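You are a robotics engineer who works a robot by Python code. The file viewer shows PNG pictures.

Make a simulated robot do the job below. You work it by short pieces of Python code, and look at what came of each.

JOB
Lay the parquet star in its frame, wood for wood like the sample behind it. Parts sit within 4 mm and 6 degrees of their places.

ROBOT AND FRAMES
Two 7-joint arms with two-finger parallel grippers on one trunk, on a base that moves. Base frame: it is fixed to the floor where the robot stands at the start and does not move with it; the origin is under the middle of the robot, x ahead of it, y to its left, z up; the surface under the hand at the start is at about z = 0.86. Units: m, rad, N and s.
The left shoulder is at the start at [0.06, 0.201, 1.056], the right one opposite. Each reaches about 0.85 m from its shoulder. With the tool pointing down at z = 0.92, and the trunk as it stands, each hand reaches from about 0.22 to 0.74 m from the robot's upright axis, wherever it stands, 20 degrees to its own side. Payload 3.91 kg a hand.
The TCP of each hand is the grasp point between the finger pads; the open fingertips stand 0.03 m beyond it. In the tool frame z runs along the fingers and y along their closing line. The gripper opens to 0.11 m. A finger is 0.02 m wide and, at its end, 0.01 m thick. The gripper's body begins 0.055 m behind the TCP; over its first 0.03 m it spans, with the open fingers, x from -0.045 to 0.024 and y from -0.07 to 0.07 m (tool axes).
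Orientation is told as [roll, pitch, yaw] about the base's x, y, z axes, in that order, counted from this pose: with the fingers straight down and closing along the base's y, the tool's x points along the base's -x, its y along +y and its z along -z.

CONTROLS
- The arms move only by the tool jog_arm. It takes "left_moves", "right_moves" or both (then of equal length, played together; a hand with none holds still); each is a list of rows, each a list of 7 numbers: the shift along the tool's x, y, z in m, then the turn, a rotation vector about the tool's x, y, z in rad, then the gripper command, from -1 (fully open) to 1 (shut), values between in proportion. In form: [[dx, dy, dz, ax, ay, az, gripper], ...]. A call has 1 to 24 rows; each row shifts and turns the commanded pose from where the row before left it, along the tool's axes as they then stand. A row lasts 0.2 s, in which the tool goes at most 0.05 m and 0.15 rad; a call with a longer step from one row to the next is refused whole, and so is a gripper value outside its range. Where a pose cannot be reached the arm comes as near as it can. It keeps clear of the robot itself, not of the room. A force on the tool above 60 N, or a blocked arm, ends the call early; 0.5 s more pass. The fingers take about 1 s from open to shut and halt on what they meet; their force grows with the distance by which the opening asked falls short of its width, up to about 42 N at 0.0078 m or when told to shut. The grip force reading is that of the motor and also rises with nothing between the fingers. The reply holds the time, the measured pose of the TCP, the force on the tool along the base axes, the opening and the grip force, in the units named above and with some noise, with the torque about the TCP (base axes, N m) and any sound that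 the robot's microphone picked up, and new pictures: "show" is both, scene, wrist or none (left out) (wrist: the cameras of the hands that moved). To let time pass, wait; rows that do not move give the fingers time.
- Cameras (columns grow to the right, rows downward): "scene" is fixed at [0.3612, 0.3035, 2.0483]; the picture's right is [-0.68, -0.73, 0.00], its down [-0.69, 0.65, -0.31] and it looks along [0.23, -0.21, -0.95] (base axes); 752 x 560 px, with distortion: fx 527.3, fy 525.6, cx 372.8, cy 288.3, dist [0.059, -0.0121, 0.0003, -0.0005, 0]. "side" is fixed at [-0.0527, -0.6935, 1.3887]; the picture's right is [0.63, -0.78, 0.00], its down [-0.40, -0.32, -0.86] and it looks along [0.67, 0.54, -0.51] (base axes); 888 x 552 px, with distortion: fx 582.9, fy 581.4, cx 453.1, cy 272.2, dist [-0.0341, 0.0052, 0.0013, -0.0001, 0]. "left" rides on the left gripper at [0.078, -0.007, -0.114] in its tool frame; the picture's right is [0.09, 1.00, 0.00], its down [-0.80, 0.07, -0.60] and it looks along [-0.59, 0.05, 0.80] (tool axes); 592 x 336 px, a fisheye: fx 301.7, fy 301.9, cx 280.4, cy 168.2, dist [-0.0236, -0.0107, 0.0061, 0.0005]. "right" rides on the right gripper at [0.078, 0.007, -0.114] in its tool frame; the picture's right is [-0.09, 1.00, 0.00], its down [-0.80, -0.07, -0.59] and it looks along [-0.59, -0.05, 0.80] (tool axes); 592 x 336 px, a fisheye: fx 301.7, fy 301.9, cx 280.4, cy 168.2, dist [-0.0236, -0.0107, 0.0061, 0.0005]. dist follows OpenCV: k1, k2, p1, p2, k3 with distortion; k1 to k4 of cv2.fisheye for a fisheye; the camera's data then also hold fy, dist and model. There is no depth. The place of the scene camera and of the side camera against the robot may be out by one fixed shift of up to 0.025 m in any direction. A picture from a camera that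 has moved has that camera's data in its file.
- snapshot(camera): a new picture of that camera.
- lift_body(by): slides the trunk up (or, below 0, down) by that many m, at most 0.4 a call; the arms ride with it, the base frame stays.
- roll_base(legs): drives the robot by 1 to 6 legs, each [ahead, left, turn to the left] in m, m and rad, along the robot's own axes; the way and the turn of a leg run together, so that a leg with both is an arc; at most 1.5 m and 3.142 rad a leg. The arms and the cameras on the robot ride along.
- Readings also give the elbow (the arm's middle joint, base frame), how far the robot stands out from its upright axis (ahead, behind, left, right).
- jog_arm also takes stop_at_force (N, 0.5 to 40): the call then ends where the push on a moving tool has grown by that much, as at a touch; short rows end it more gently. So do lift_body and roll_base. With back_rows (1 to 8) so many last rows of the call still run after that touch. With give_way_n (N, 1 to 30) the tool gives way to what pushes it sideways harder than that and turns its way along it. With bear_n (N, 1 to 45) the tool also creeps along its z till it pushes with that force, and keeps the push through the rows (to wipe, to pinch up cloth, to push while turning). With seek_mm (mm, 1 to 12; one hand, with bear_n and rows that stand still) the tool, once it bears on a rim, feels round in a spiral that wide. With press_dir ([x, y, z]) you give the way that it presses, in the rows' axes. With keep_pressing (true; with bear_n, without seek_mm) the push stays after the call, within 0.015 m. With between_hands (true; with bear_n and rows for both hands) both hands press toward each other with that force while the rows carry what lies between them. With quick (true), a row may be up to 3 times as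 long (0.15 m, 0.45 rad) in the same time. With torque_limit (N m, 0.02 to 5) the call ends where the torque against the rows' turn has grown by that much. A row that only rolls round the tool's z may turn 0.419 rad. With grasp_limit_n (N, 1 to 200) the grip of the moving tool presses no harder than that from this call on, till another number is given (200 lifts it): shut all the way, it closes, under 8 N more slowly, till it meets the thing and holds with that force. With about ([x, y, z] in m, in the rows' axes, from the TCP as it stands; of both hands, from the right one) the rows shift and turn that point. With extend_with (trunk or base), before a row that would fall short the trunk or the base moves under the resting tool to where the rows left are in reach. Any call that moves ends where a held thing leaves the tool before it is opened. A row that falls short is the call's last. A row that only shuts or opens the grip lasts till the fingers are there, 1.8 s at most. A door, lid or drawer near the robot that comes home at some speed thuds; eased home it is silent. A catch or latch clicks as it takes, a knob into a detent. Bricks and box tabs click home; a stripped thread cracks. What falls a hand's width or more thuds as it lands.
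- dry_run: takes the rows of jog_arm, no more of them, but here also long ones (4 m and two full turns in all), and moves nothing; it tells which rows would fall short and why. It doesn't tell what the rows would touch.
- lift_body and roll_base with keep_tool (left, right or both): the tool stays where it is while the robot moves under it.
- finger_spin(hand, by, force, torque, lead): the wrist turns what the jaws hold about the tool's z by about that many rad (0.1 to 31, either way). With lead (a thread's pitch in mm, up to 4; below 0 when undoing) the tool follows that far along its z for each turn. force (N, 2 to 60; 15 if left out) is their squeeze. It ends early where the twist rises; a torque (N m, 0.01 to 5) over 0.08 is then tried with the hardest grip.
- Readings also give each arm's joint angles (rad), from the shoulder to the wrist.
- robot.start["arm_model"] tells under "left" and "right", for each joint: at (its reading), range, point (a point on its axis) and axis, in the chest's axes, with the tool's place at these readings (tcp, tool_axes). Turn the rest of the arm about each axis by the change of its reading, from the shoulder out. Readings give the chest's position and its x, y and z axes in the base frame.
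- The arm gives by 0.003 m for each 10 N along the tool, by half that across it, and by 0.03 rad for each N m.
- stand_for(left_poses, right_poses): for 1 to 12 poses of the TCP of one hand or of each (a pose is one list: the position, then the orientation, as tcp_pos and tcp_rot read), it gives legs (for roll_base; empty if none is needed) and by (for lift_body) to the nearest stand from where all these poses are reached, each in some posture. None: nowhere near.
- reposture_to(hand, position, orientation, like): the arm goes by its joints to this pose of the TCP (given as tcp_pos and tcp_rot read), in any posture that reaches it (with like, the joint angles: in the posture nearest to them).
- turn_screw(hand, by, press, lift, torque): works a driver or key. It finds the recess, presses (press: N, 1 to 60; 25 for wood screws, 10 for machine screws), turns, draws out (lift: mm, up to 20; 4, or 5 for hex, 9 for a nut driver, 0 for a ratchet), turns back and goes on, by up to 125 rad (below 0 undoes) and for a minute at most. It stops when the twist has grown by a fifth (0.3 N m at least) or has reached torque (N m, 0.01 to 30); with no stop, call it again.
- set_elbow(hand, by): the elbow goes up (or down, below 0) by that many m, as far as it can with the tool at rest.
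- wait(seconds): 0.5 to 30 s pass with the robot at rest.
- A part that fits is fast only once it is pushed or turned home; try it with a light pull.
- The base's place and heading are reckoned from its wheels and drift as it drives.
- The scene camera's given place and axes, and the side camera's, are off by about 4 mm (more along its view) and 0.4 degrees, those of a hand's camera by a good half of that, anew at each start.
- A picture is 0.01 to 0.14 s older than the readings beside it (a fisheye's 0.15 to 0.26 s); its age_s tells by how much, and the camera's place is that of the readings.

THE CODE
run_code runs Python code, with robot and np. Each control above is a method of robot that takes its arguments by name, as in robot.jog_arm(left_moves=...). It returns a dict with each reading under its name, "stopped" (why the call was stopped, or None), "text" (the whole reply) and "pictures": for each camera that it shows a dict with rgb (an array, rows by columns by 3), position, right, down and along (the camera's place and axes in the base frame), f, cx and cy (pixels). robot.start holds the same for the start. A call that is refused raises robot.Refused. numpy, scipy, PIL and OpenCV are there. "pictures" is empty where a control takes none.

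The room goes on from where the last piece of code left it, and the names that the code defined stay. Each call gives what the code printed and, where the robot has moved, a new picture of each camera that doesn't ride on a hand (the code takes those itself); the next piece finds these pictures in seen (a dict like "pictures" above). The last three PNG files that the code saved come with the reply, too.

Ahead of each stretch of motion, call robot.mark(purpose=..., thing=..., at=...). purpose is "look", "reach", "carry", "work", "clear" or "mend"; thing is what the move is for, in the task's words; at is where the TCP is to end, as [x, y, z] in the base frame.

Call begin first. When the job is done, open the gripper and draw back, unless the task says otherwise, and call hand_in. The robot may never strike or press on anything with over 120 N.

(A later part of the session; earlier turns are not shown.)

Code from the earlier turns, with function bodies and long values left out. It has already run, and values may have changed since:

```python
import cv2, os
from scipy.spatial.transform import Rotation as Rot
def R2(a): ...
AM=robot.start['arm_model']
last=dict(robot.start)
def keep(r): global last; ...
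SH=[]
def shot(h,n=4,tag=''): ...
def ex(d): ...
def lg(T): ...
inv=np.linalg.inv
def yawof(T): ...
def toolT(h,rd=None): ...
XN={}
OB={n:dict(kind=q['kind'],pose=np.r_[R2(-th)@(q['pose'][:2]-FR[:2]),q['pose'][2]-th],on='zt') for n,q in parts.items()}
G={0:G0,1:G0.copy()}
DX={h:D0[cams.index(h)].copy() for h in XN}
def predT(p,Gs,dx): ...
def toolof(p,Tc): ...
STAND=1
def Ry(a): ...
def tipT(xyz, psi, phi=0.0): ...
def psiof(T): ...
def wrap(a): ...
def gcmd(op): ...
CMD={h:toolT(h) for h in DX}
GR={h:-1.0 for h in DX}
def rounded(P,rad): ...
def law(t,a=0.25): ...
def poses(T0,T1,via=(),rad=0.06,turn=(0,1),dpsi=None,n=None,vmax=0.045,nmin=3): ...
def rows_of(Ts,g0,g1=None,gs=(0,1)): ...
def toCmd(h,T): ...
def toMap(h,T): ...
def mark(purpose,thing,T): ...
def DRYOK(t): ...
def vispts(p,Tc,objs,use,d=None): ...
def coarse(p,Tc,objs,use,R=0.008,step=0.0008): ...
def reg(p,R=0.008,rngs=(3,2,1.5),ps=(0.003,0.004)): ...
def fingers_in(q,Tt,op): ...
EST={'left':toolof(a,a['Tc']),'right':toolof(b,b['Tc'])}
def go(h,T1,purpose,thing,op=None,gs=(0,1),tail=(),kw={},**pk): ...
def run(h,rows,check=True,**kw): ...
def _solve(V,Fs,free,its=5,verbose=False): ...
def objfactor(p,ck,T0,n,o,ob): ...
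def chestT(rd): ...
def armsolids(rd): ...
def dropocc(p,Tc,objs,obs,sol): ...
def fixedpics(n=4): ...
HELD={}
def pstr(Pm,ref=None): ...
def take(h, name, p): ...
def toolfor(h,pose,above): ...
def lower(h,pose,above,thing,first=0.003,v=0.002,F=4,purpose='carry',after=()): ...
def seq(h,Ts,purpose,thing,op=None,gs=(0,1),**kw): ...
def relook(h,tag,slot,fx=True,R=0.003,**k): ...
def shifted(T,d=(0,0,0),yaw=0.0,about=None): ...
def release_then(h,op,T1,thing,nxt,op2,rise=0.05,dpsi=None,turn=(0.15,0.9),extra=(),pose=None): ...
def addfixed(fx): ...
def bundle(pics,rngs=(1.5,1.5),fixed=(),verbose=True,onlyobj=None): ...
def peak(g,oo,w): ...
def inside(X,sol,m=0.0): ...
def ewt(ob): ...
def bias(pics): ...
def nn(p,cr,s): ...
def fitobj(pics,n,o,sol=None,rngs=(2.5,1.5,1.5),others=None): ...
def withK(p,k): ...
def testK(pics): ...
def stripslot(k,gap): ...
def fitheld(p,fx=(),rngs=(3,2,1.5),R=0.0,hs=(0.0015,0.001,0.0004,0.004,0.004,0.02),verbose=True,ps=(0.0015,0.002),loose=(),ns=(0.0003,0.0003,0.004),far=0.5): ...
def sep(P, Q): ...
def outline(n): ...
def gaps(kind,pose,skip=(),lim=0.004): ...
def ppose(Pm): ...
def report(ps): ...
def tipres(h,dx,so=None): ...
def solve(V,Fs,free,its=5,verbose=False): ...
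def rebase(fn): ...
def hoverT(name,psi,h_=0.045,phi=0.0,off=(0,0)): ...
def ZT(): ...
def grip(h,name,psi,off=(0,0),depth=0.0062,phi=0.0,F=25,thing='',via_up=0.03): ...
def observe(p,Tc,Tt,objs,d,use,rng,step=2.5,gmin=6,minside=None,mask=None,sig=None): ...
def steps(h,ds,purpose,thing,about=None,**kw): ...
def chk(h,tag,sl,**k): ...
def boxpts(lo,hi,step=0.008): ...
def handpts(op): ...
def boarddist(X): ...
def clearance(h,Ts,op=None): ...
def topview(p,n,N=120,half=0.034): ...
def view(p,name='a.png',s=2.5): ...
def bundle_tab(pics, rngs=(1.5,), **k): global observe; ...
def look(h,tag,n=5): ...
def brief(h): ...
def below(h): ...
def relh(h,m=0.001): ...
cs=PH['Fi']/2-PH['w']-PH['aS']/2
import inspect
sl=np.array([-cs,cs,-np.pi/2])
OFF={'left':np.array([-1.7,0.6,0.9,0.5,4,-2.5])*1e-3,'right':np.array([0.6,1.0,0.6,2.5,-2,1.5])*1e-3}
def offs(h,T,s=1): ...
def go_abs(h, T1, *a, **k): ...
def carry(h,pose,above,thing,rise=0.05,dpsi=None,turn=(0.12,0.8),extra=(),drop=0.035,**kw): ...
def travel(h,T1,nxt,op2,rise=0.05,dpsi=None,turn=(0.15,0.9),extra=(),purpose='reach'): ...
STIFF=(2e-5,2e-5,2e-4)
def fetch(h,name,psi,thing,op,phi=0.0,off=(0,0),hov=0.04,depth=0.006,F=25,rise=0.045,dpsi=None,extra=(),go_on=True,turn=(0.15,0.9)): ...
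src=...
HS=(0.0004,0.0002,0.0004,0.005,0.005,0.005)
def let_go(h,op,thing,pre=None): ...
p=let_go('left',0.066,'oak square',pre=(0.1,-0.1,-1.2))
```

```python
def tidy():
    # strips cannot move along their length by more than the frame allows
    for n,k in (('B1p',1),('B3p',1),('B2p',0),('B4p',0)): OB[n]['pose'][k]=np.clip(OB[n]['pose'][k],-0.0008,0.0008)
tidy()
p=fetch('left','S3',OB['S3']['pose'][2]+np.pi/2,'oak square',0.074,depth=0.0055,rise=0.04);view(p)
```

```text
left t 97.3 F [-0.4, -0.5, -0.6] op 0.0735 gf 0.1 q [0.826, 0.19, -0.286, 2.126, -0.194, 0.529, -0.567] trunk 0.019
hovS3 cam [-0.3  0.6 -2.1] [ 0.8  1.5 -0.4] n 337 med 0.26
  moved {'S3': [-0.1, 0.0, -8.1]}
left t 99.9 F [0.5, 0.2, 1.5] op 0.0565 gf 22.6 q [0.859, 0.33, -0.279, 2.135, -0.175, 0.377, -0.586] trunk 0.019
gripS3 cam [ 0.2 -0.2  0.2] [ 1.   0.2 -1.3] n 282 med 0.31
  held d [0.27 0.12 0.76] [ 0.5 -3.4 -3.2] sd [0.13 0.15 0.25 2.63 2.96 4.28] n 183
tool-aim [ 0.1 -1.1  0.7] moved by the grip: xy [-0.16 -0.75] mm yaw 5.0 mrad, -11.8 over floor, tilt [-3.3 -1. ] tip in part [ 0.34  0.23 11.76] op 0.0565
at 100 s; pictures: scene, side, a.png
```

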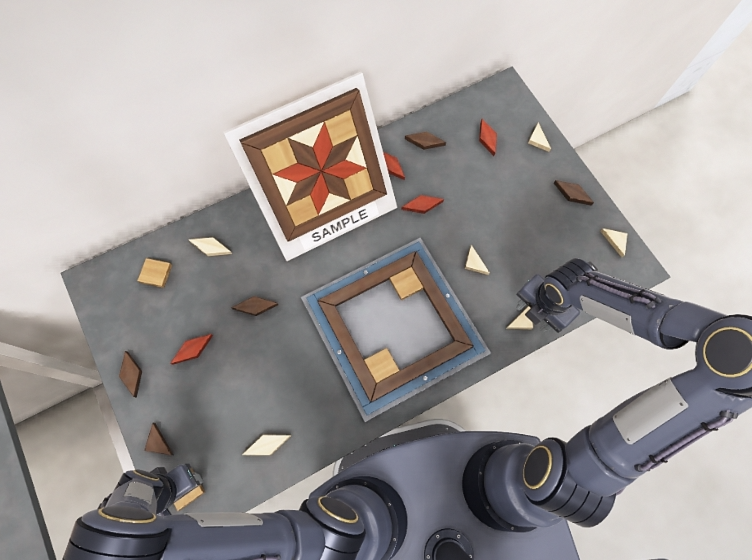

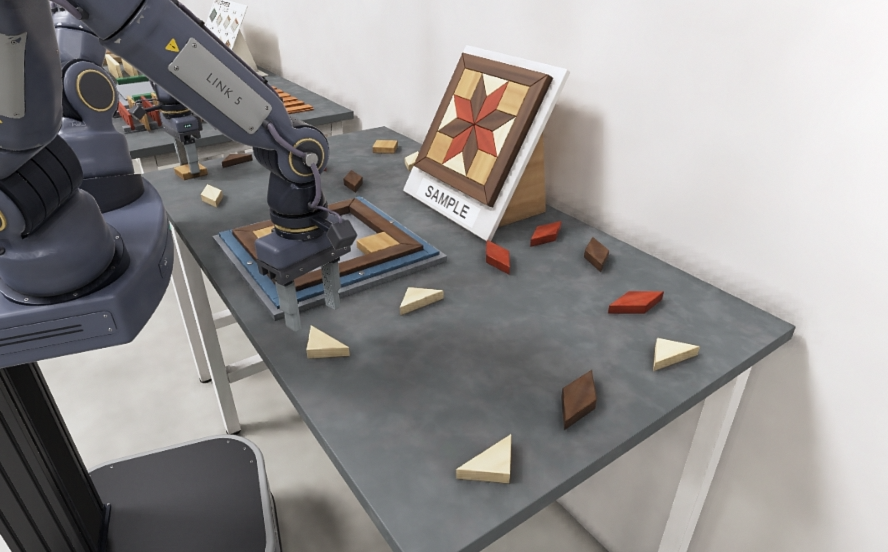

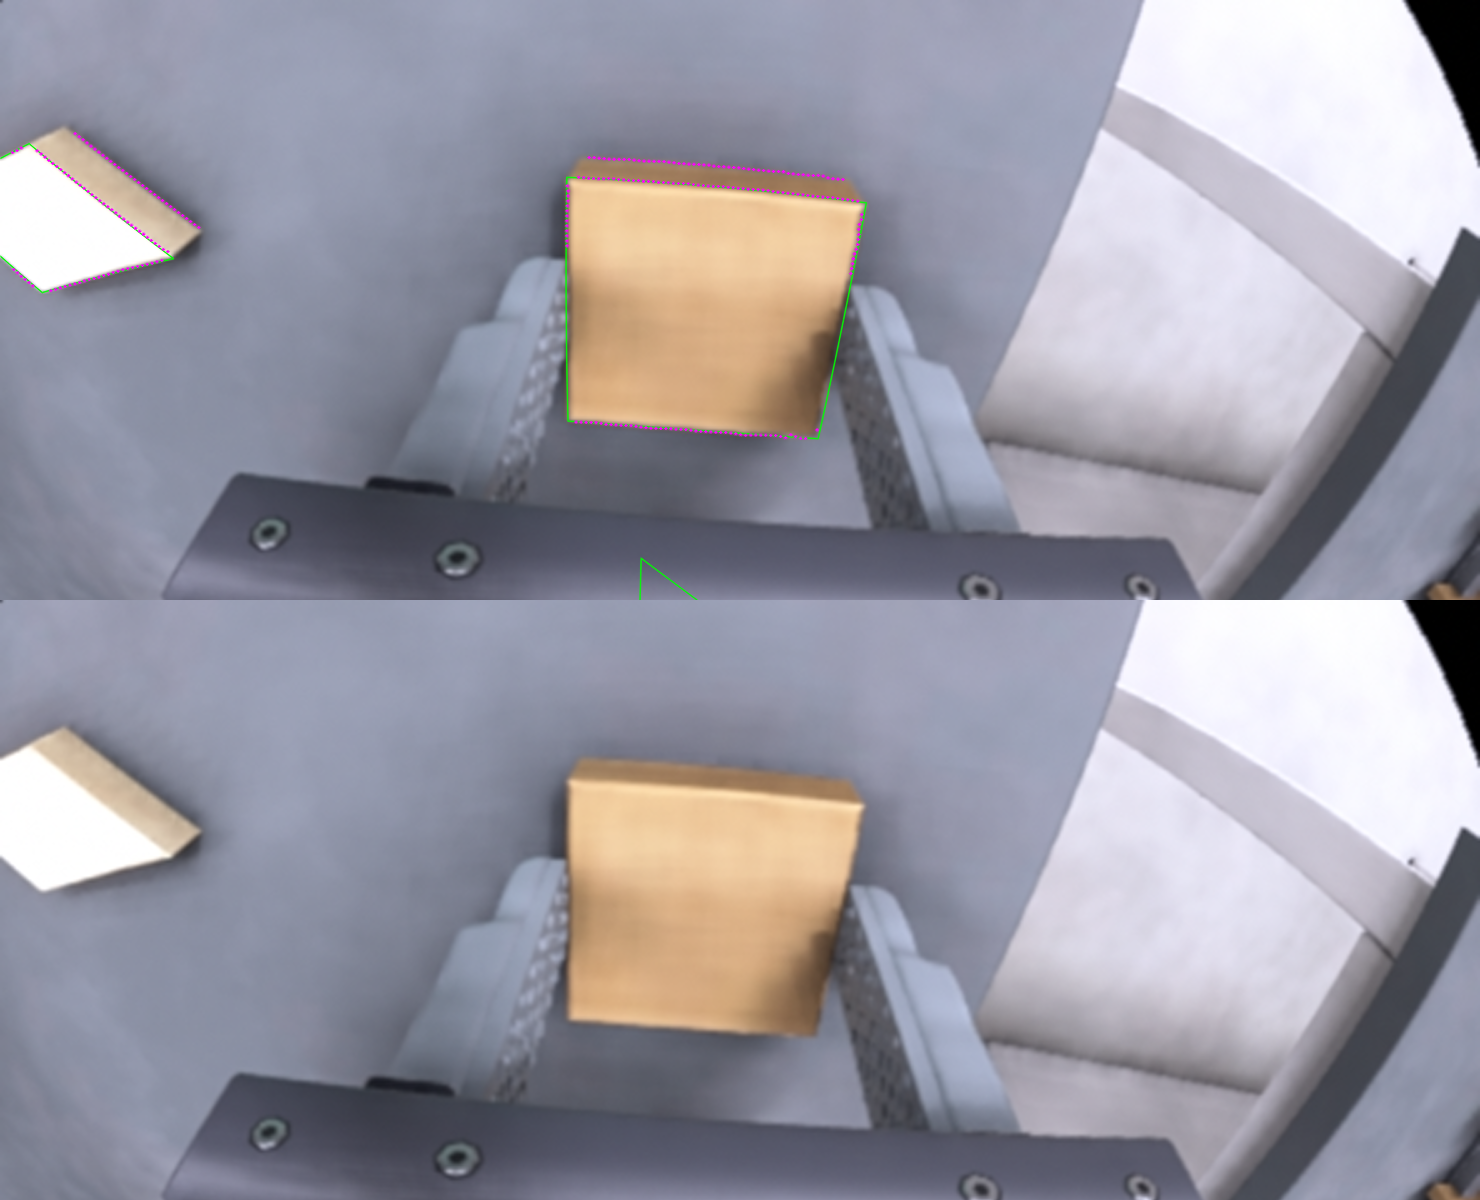

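```python
sl=np.array([-cs,-cs,np.pi]);print(below('left'),relh('left'))
zc=CMD['left'][2,3]+0.055
carry('left',sl+[0.003,0.003,0],relh('left')+0.001,'oak square',rise=0.055,extra=[[-0.04,0.25,zc]])
p=chk('left','S3a',sl,fx=False,R=0.004,hs=(0.0005,0.0003,0.0005,0.008,0.008,0.008));view(p)
```

```text
0.011712270663731154 0.0052877293362688475
left t 105.8 F [0.2, -0.7, 0.0] op 0.0565 gf 22.6 q [-0.482, 1.063, 0.33, 1.649, -0.775, 0.869, -0.007] trunk 0.019
S3a cam [-0.8  1.7 -0.8] [-0.6 -1.  -0.6] n 1008 med 0.21
  moved {'B4p': [0.1, -0.1, -0.4], 'B3p': [0.3, 0.0, 3.7], 'B1p': [0.4, 0.4, 7.0], 'S2p': [-0.2, -0.5, 2.4]}
  held d [-0.5  -0.11  0.59] [-1.2 -8.8 -0.2] sd [0.13 0.15 0.24 4.23 6.36 3.7 ] n 168
xy [2.24 4.21] mm yaw -0.1 mrad, 4.9 over floor, tilt [-3.2  8. ]
  gaps {'B3p': 2.35} tool-aim [-0.73  1.67 -0.84] [ 0.9 -2.  -0.2] tq [0.01, -0.02, 0.02]
at 106 s; pictures: scene, side, a.png
```

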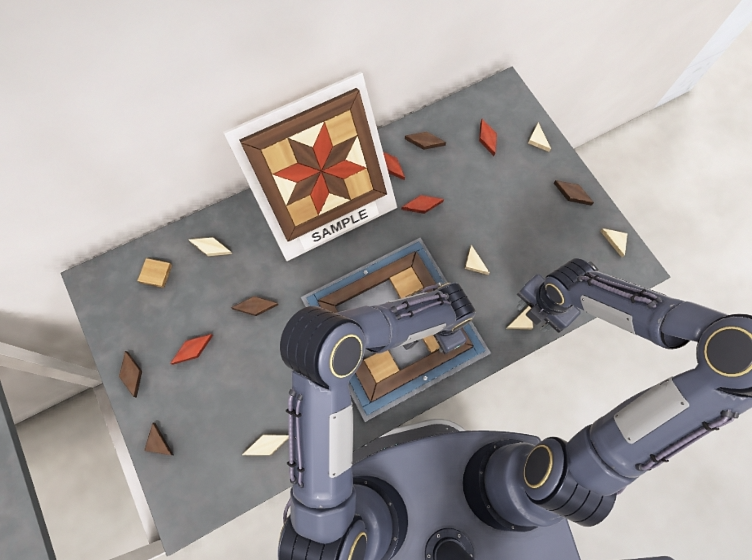

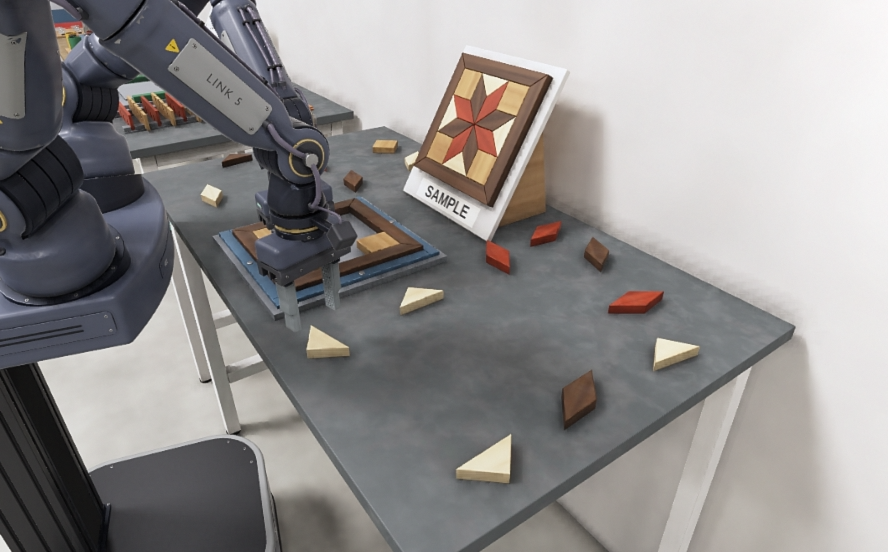

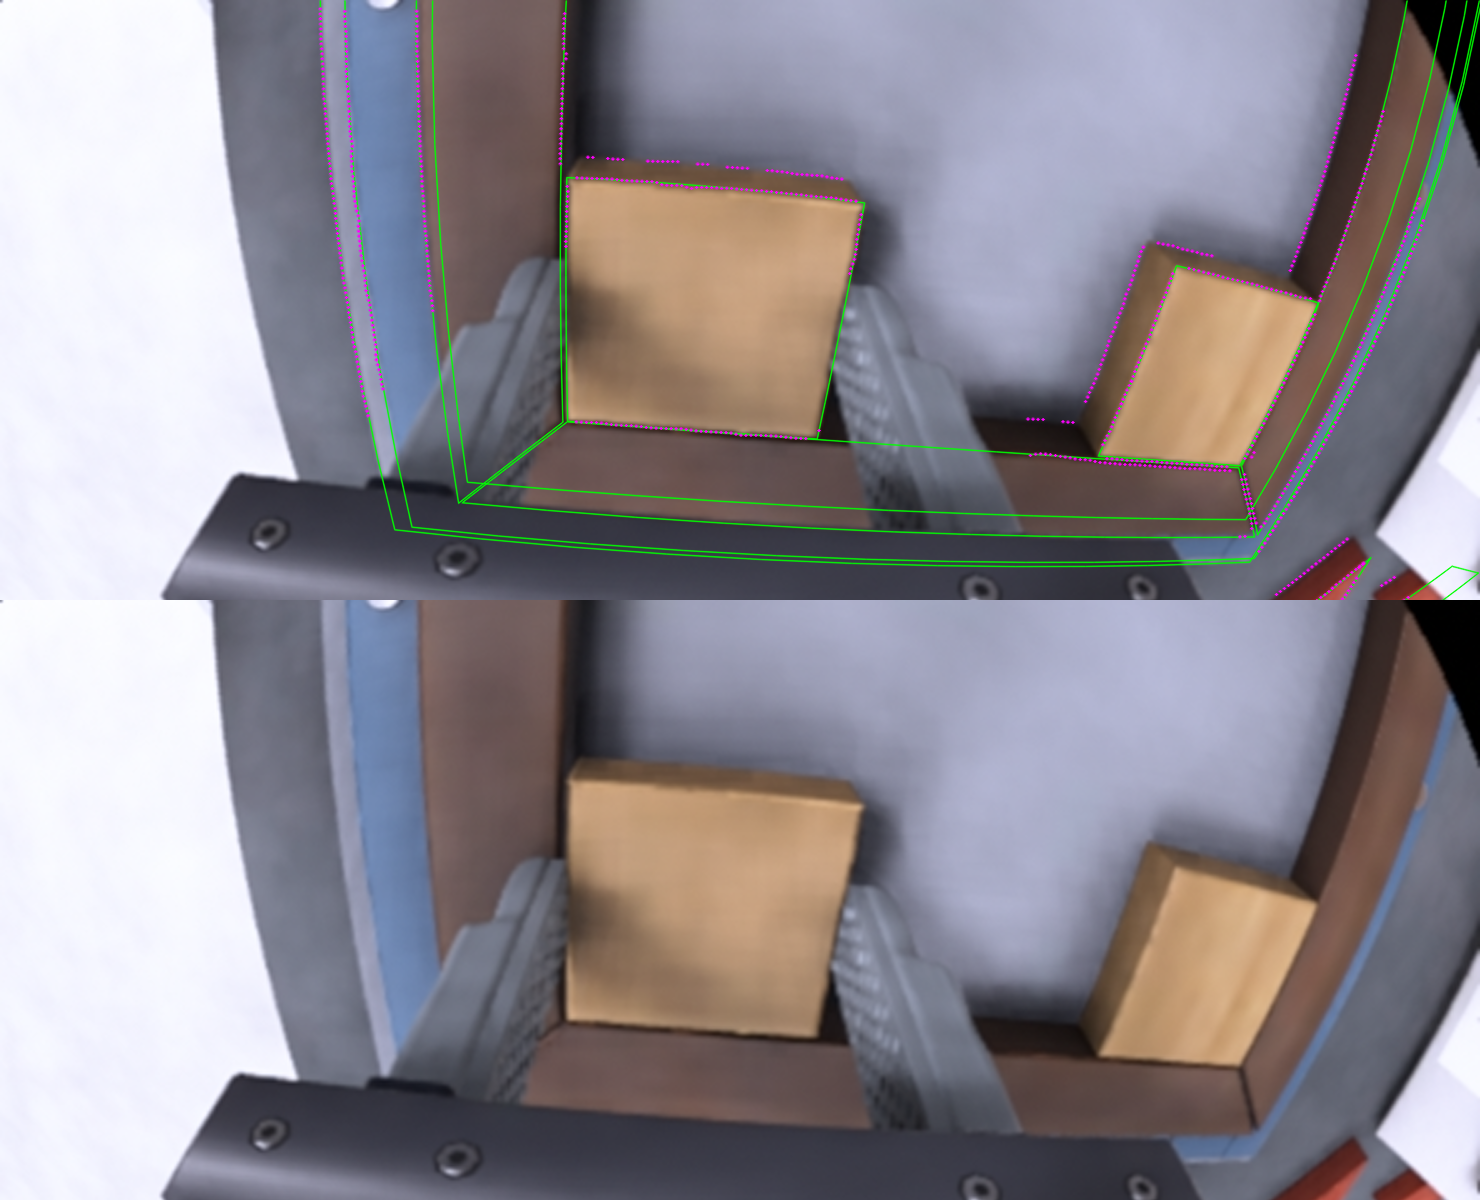

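```python
def slide(h,sl,thing,tag,over=(0,0),dz=0.0,F=4):
    Pm=EST[h]@HELD[h]['H'];e=np.r_[(sl[:2]-Pm[:2,3])*1e3+over,dz,wrap(sl[2]-yawof(Pm))*1e3]
    fr=(0.5,0.85,1.0) if np.hypot(*e[:2])>2.5 else (0.6,1.0)
    steps(h,[tuple(e*[f,f,min(1,f*1.3),min(1,f*1.3)]) for f in fr],'carry',thing,about=Pm[:3,3],stop_at_force=F)
    p=chk(h,tag,sl,fx=False,hs=HS);print('F map',(R2(-G_yaw())@np.array(last['meanF'][:2])).round(1),last['meanF'][2]);return p
def G_yaw(): return yawof(G[STAND])
p=slide('left',sl,'oak square','S3b',over=(-0.4,-0.8))
Pm=EST['left']@HELD['left']['H']
if np.abs(Pm[:2,3]-sl[:2]).max()<0.0006: p=let_go('left',0.066,'oak square')
view(p)
```

```text
>> stopped in row 3 (left hand) the force on the tool changed by as much as was asked; the commanded pose now lies on the row's line, as far along as the tool got
STOPPED stopped in row 3 (left hand): the force on the tool changed by as much as was asked; the commanded pose now lies on the row's line, as far along as the tool got
left t 107.5 F [-0.5, -0.1, 0.3] op 0.0565 gf 21.6 q [-0.49, 1.07, 0.332, 1.635, -0.77, 0.88, -0.005] trunk 0.019
S3b cam [-1.2  0.9 -0.6] [-2.6  0.1 -0.4] n 1022 med 0.2
  moved {'B3p': [-0.1, 0.0, 2.4], 'B1p': [0.1, 0.2, 0.9], 'S2p': [0.0, -0.3, 2.1]}
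  held d [-0.08 -0.07  0.09] [-0.8 -2.4 -0.7] sd [0.09 0.13 0.21 3.45 4.35 2.84] n 171
xy [0.57 0.58] mm yaw 1.6 mrad, 5.2 over floor, tilt [-3.9  4.3]
  gaps {'B4p': 0.6, 'B3p': 0.62} tool-aim [ 1.67 -3.23 -0.65] [-3.4 -3.3  1.9] tq [0.01, 0.01, -0.02]
F map [0.2 0.7] -0.13
>> left_mean force [0.11, 1.01, -0.26]
>> right_mean force [0.06, -0.28, -0.23]
left t 108.8 F [0.6, -0.6, -0.1] op 0.0658 gf 0.0 q [-0.494, 1.072, 0.332, 1.635, -0.77, 0.876, -0.003] trunk 0.019
relS3p cam [-0.9 -1.1 -0.7] [-2.  -1.9  1.1] n 1168 med 0.28
  moved {'B4p': [-0.4, -0.1, 0.3], 'B3p': [0.1, -0.1, -4.0], 'B1p': [-0.1, 0.1, -0.4], 'S2p': [-0.1, -0.2, 1.3], 'S3p': [-0.4, 0.2, 1.8]}
S3p at [  -71.19   -70.59 -3138.19] {'B4p': 0.91, 'B3p': 0.25}
at 109 s; pictures: scene, side, a.png
```

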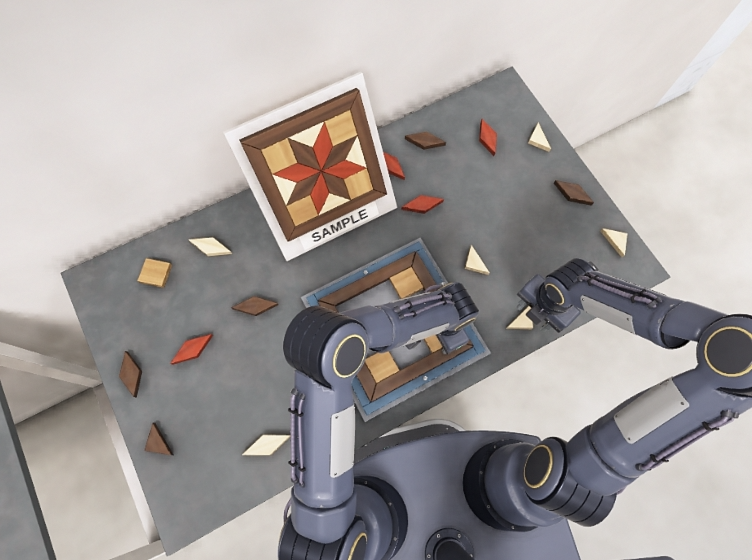

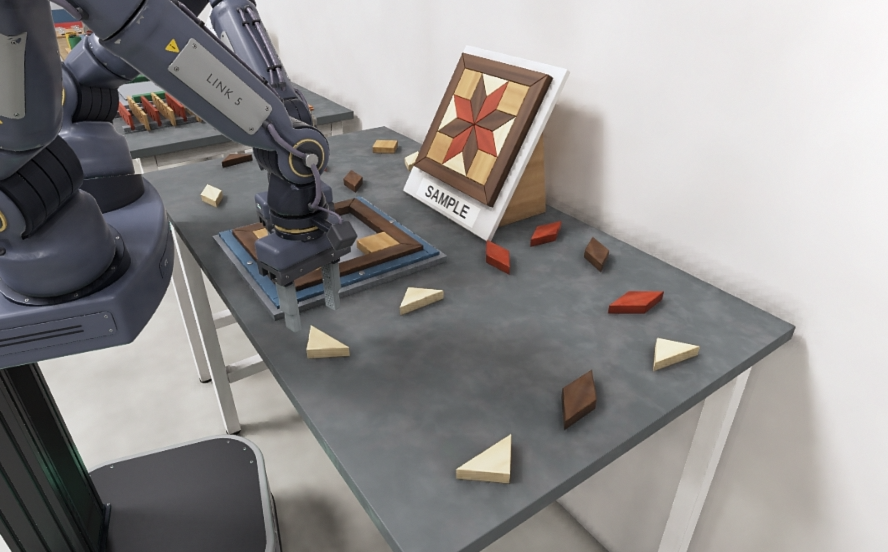

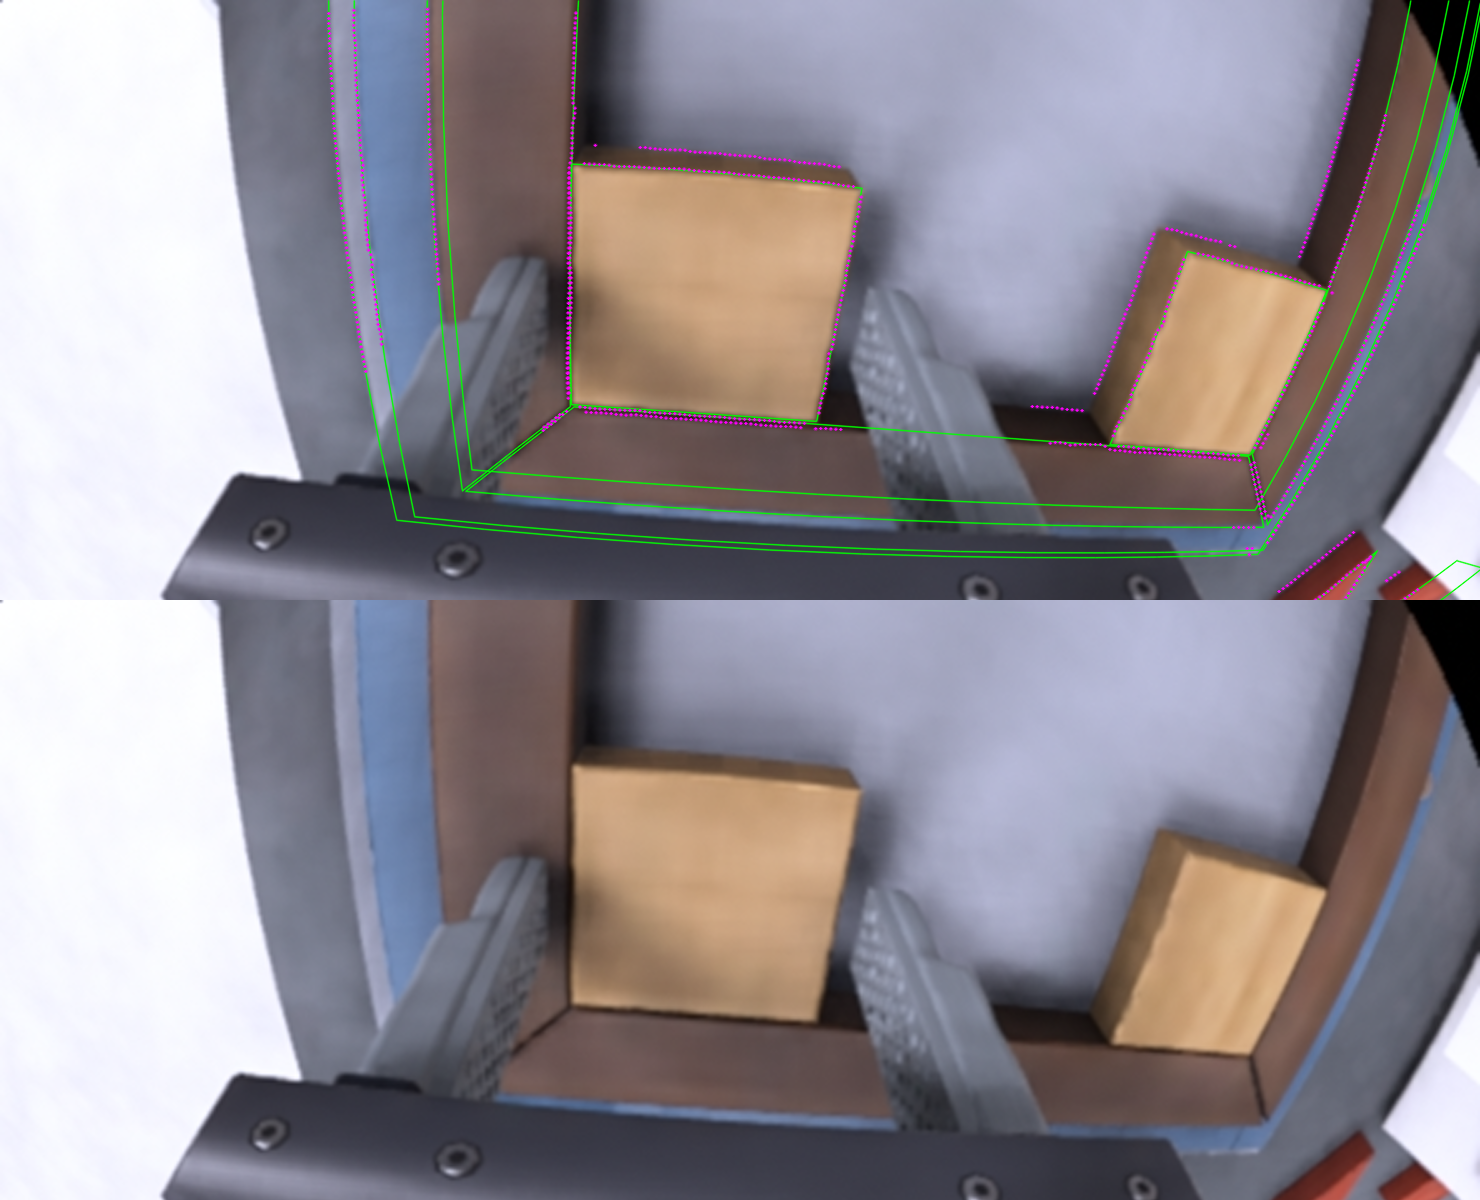

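```python
import re
def run(h,rows,check=True,**kw):
    for k in range(0,len(rows),24):
        rw=rows[k:k+24]
        if check:
            t=robot.dry_run(**{h+'_moves':rw})['text']
            if not DRYOK(t): raise RuntimeError(t)
        r0=toolT(h)[:3,3]-CMD[h][:3,3]
        r=keep(robot.jog_arm(**{h+'_moves':rw},**kw));GR[h]=rw[-1][6]
        for k_ in r:
            if k_ not in robot.start and 'joints allow' not in k_ and 'mean force' not in k_ and 'stopped in' not in k_: print('>>',k_,r[k_])
        if r['stopped']:
            print('STOPPED',r['stopped']);m=re.search(r'row (\d+)',r['stopped'])
            if m and "row's line" in r['stopped']:
                j=int(m.group(1))-1
                for w in rw[:j]: CMD[h]=CMD[h]@ex(np.array(w[:6]))
                d=CMD[h][:3,:3]@np.array(rw[j][:3]);f=np.clip((toolT(h)[:3,3]-r0-CMD[h][:3,3])@d/max(d@d,1e-12),0,1)
                CMD[h]=CMD[h]@ex(f*np.array(rw[j][:6]));GR[h]=rw[j][6]
            else: CMD[h]=toolT(h)
            break
        for w in rw: CMD[h]=CMD[h]@ex(np.array(w[:6]))
    brief(h);return r
q=[s for s in SH if s['tag']=='S3a'][0]
C=q['cmd'].copy();C[:3,3]+=G[1][:3,:3]@np.array([-2.64,-5.01,0])*0.85e-3
print(((CMD['left']-C)[:3,3]*1e3).round(1));CMD['left']=C;tidy()
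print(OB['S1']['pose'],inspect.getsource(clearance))
psi=OB['S1']['pose'][2]+np.pi/2
for phi in (0.2,0.26,0.3,0.35):
    Tg=tipT([*OB['S1']['pose'][:2],ZT()-0.006],psi,phi)
    W=Tg[:3,3]-Tg[:3,2]*0.27
    d=lg(inv(CMD['left'])@G[1]@Tg)
    print(phi,robot.stand_for(left_poses=[list((G[1]@Tg)[:3,3])+list(rpy(G[1]@Tg))])['text'][:300] if 'rpy' in globals() else '')
    print(robot.dry_run(left_moves=[[0,0,-0.05,0,0,0,0],[*map(float,lg(inv(CMD['left']@ex(np.array([0,0,-0.05,0,0,0])))@G[1]@hoverT('S1',psi,0.04,phi))),0],[*map(float,lg(inv(hoverT('S1',psi,0.04,phi))@Tg)),0]])['text'][:600])
```

```text
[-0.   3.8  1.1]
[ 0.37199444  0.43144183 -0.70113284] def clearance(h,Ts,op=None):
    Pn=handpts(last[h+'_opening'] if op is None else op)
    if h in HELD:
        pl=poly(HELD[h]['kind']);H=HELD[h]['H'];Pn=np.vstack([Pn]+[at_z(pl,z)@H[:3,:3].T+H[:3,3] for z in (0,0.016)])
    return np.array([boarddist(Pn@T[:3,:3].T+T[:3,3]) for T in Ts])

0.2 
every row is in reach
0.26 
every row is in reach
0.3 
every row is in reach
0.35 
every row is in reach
at 109 s; pictures: scene, side
```

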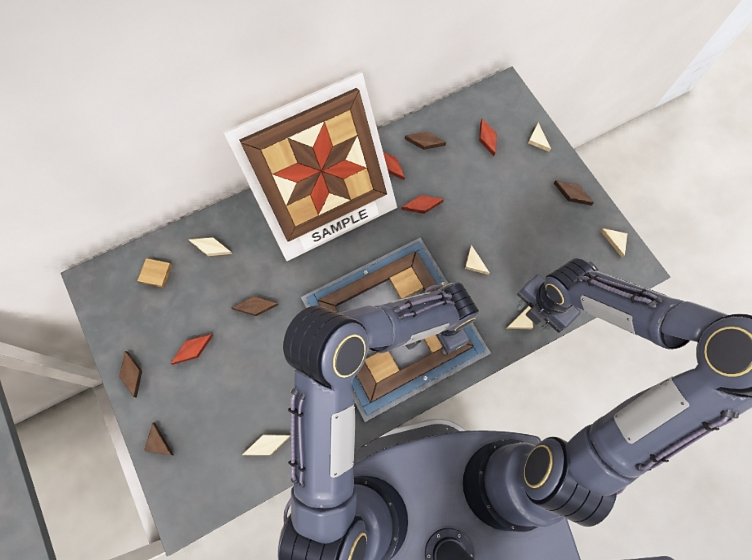

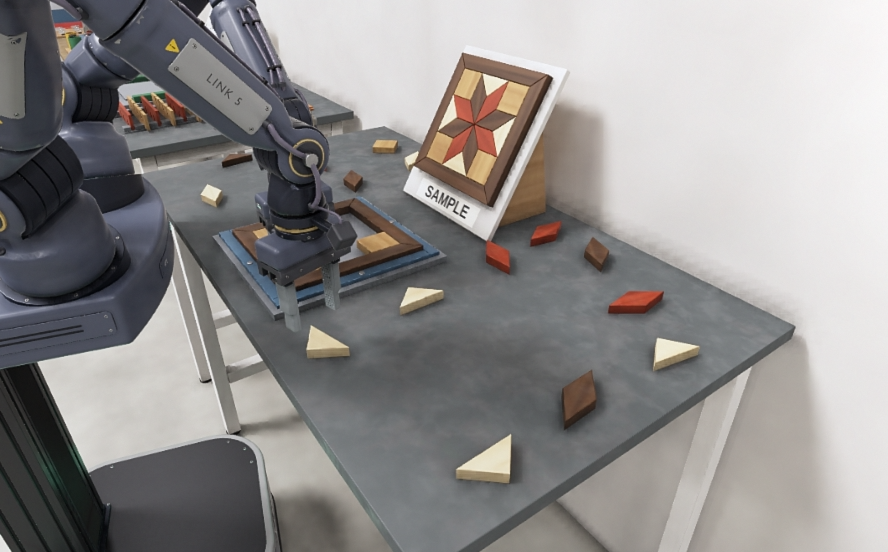

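```python
def shoulder(h):
    c=np.array(last['chest position']);A=np.array(last['chest axes']).T
    return (inv(G[STAND])@np.r_[c+A@AM[h]['P'][1],1])[:3]
def stretch(h,T): return float(np.linalg.norm(T[:3,3]-T[:3,2]*0.205-shoulder(h)))
print(shoulder('left'),shoulder('right'))
for phi in (0.1,0.15,0.2,0.26,0.3,0.35):
    print(phi,round(stretch('left',hoverT('S1',psi,0.04,phi)),3),round(stretch('left',hoverT('S1',psi,-0.006,phi)),3))
A=EST['left'];B=hoverT('S1',psi,0.04,0.26)
Ts=poses(A,B,via=[A[:3,3]+[0,0,0.045]],rad=0.035,turn=(0.15,0.9),vmax=0.042);print(len(Ts),clearance('left',Ts).round(3))
```

```text
[-0.30650967  0.30552926  1.12753108] [-0.40862646 -0.08410402  1.12714772]
0.1 0.673 0.672
0.15 0.664 0.664
0.2 0.655 0.655
0.26 0.645 0.645
0.3 0.638 0.639
0.35 0.63 0.631
26 [0.284 0.285 0.288 0.278 0.258 0.238 0.217 0.196 0.177 0.159 0.141 0.125 0.115 0.111 0.098 0.08  0.073 0.083 0.098 0.111 0.123 0.133 0.135 0.149 0.159 0.162]
at 109 s; pictures: none, as the robot has not moved
```

```python
zc=CMD['left'][2,3]+0.04
p=fetch('left','S1',psi,'oak square',0.074,phi=0.33,depth=0.0048,rise=0.04,extra=[[0.13,0.29,zc]]);view(p)
```

```text
left t 115.8 F [0.4, -0.6, 0.0] op 0.0737 gf 0.1 q [0.272, 1.213, -0.286, 0.464, -0.319, 1.124, 0.867] trunk 0.019
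hovS1 cam [ 0.1 -0.3 -0.2] [-0.7  0.9 -0. ] n 285 med 0.17
  moved {'S1': [0.5, 0.1, -5.6]}
left t 118.6 F [-0.3, 0.4, -0.2] op 0.0565 gf 24.5 q [0.295, 1.267, -0.283, 0.489, -0.314, 1.042, 0.873] trunk 0.019
gripS1 cam [-0.   0.1  0. ] [-0.4  0.1 -0.4] n 304 med 0.16
  held d [ 0.23 -0.02  0.38] [ 0.4 -4.   0.3] sd [0.11 0.22 0.2  2.17 2.7  3.59] n 169
tool-aim [-0.2 -0.5 -0.6] moved by the grip: xy [-0.    0.03] mm yaw -3.4 mrad, -11.6 over floor, tilt [-2.7 -2.5] tip in part [ 0.2  -0.57 11.04] op 0.0565
at 119 s; pictures: scene, side, a.png
```

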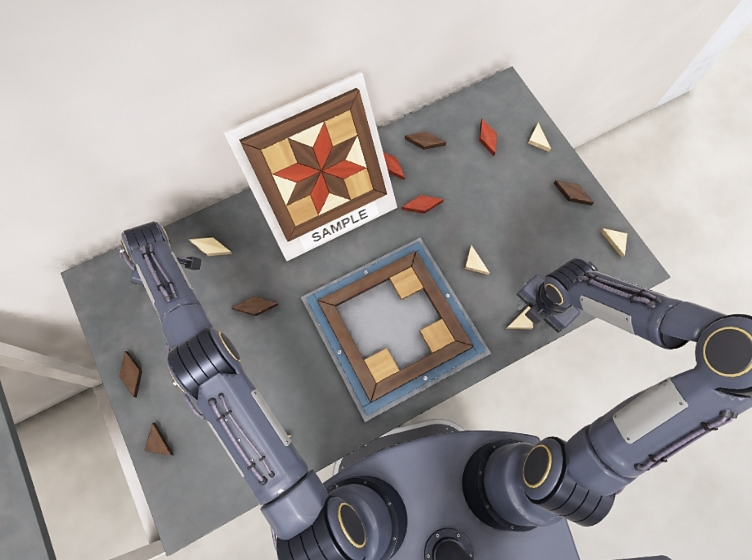

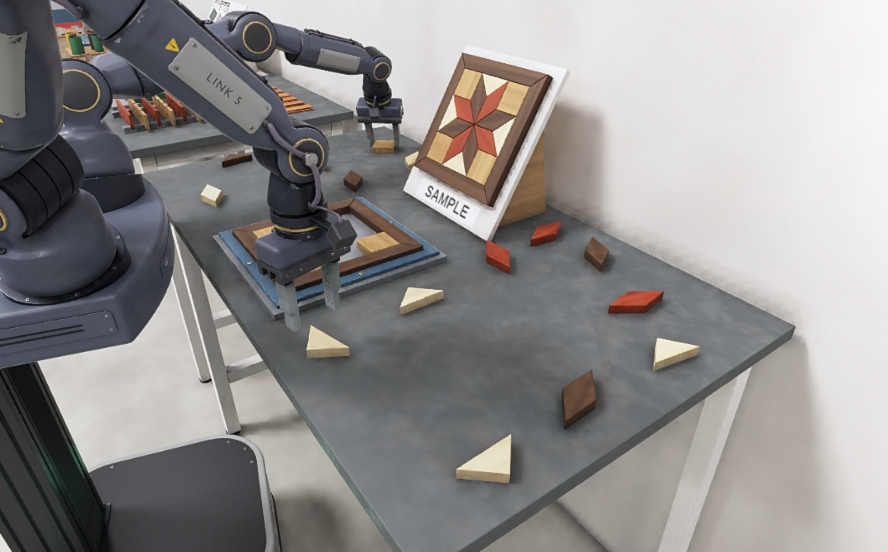

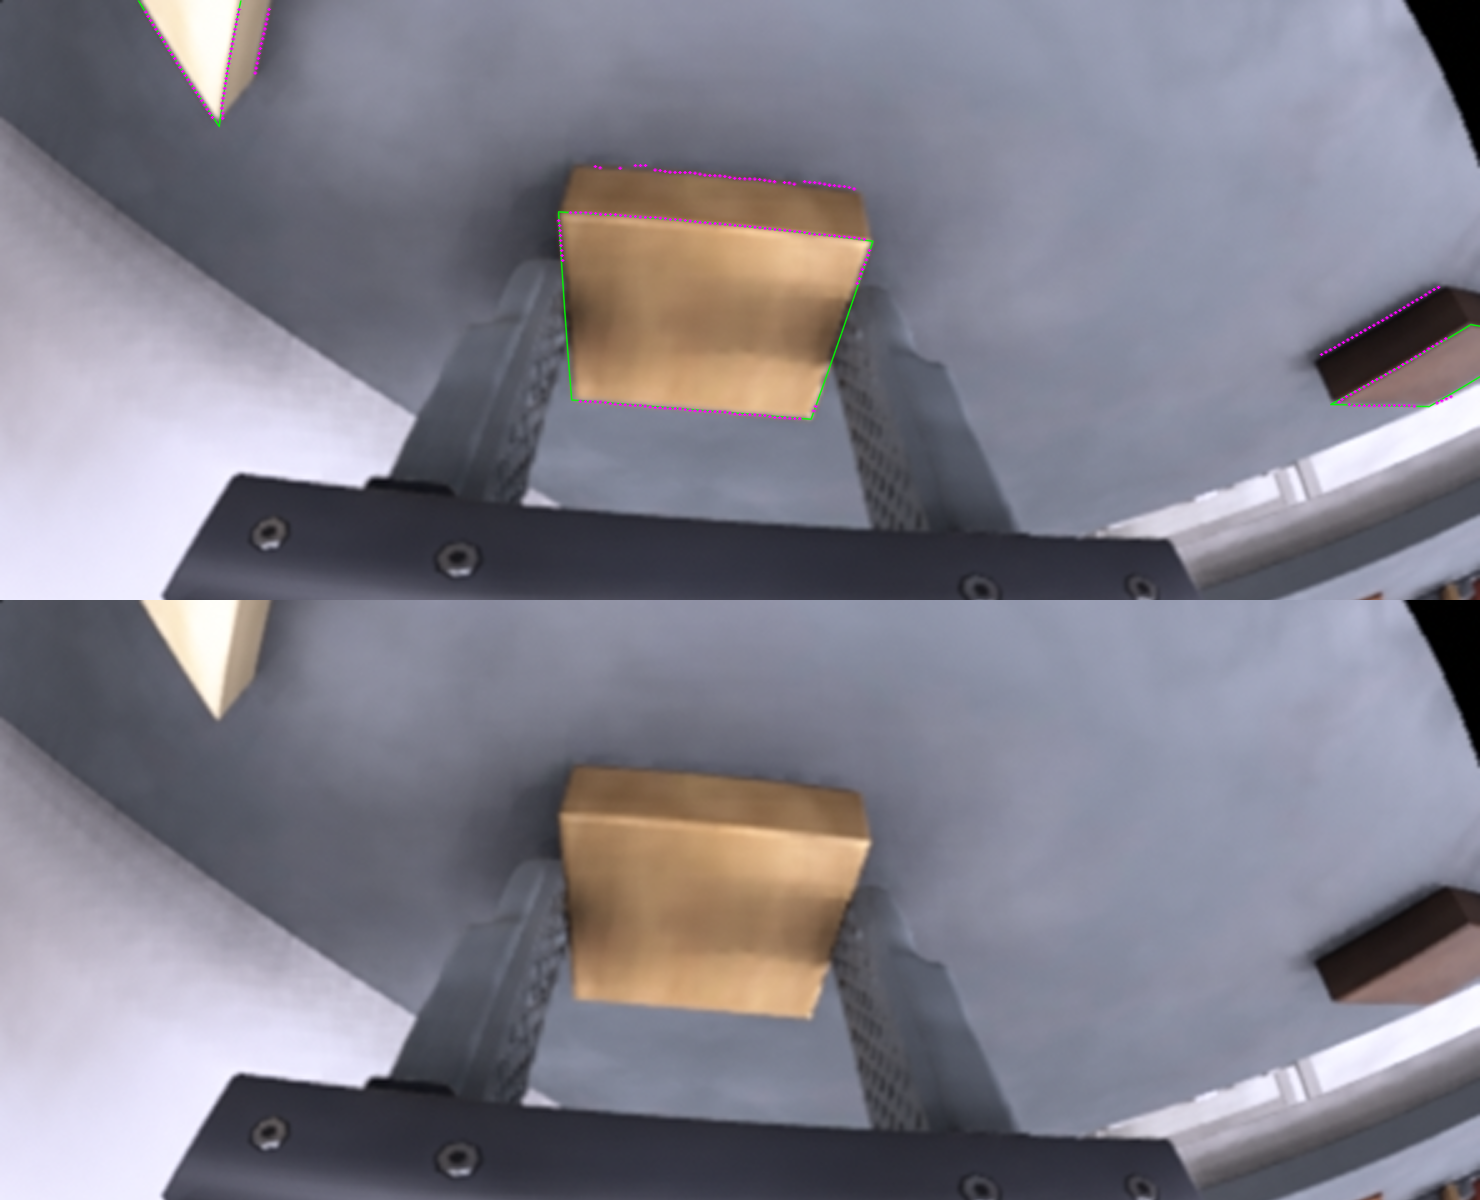

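```python
from PIL import Image
q=[s for s in SH if s['tag']=='hovS1'][-1]
im=np.array(q['rgb'],float)
def crop(im,x0,y0,x1,y1,k=6,lo=90,hi=220):
    c=im[y0:y1,x0:x1];c=np.clip((c-lo)/(hi-lo),0,1)*255
    return cv2.resize(c.astype(np.uint8),None,fx=k,fy=k,interpolation=cv2.INTER_CUBIC)
a=crop(im,220,10,360,170,5,60,230);b=crop(np.array(p['rgb'],float),220,40,360,200,5,60,230)
Image.fromarray(np.hstack([a,b])).save('a.png')
```

```text
at 119 s; pictures: a.png
```

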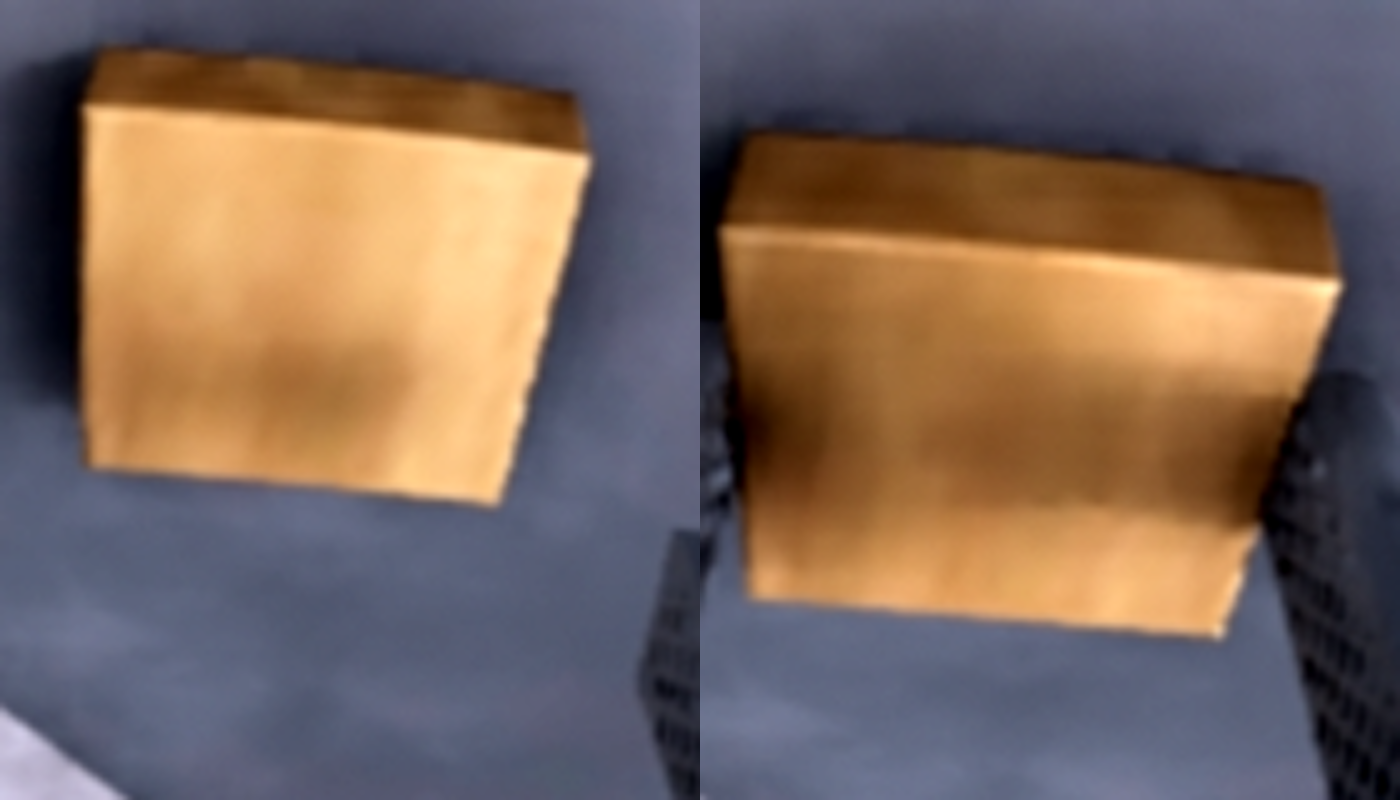

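```python
sl=np.array([cs,cs,-np.pi/2]);print(below('left'),relh('left'))
T1=toolfor('left',sl+[-0.003,-0.003,0],relh('left')+0.001);print(np.degrees(psiof(T1)))
zc=CMD['left'][2,3]+0.055
A=EST['left'];Ts=poses(A,T1,via=[A[:3,3]+[0,0,0.055],[0.15,0.27,zc],[*T1[:2,3],zc]],rad=[0.04,0.04,0.022],turn=(0.12,0.8),vmax=0.036);print(clearance('left',Ts).min(),max(stretch('left',T) for T in Ts))
carry('left',sl+[-0.003,-0.003,0],relh('left')+0.001,'oak square',rise=0.055,extra=[[0.15,0.27,zc]])
p=chk('left','S1a',sl,fx=False,R=0.004,hs=(0.0005,0.0003,0.0005,0.008,0.012,0.008));view(p)
```

```text
0.007847029748173799 0.009152970251826202
0.12304032536826569
0.10507638911164027 0.6332130260704392
left t 123.7 F [1.1, -0.2, -0.3] op 0.0565 gf 24.3 q [-0.67, 0.881, -0.368, 1.895, -0.723, 0.36, 1.323] trunk 0.019
S1a cam [ 0.2  0.3 -1. ] [ 0.4 -1.   1. ] n 1119 med 0.25
  moved {'B4p': [-0.1, 0.2, 0.9], 'B2p': [-0.0, 0.2, 1.7], 'B1p': [0.1, 0.1, -3.1], 'S2p': [0.1, 0.2, -0.3]}
  held d [-0.54  0.09  0.75] [ 0.7 -7.4 -1.2] sd [0.12 0.24 0.21 3.   5.03 4.02] n 178
xy [-1.57 -1.81] mm yaw -0.2 mrad, 9.4 over floor, tilt [-11.8   3.7]
  gaps {'B2p': 2.05, 'B1p': 1.36} tool-aim [ 0.5   1.21 -0.25] [-2.7 -4.4 -1.2] tq [0.0, 0.0, 0.0]
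at 124 s; pictures: scene, side, a.png
```

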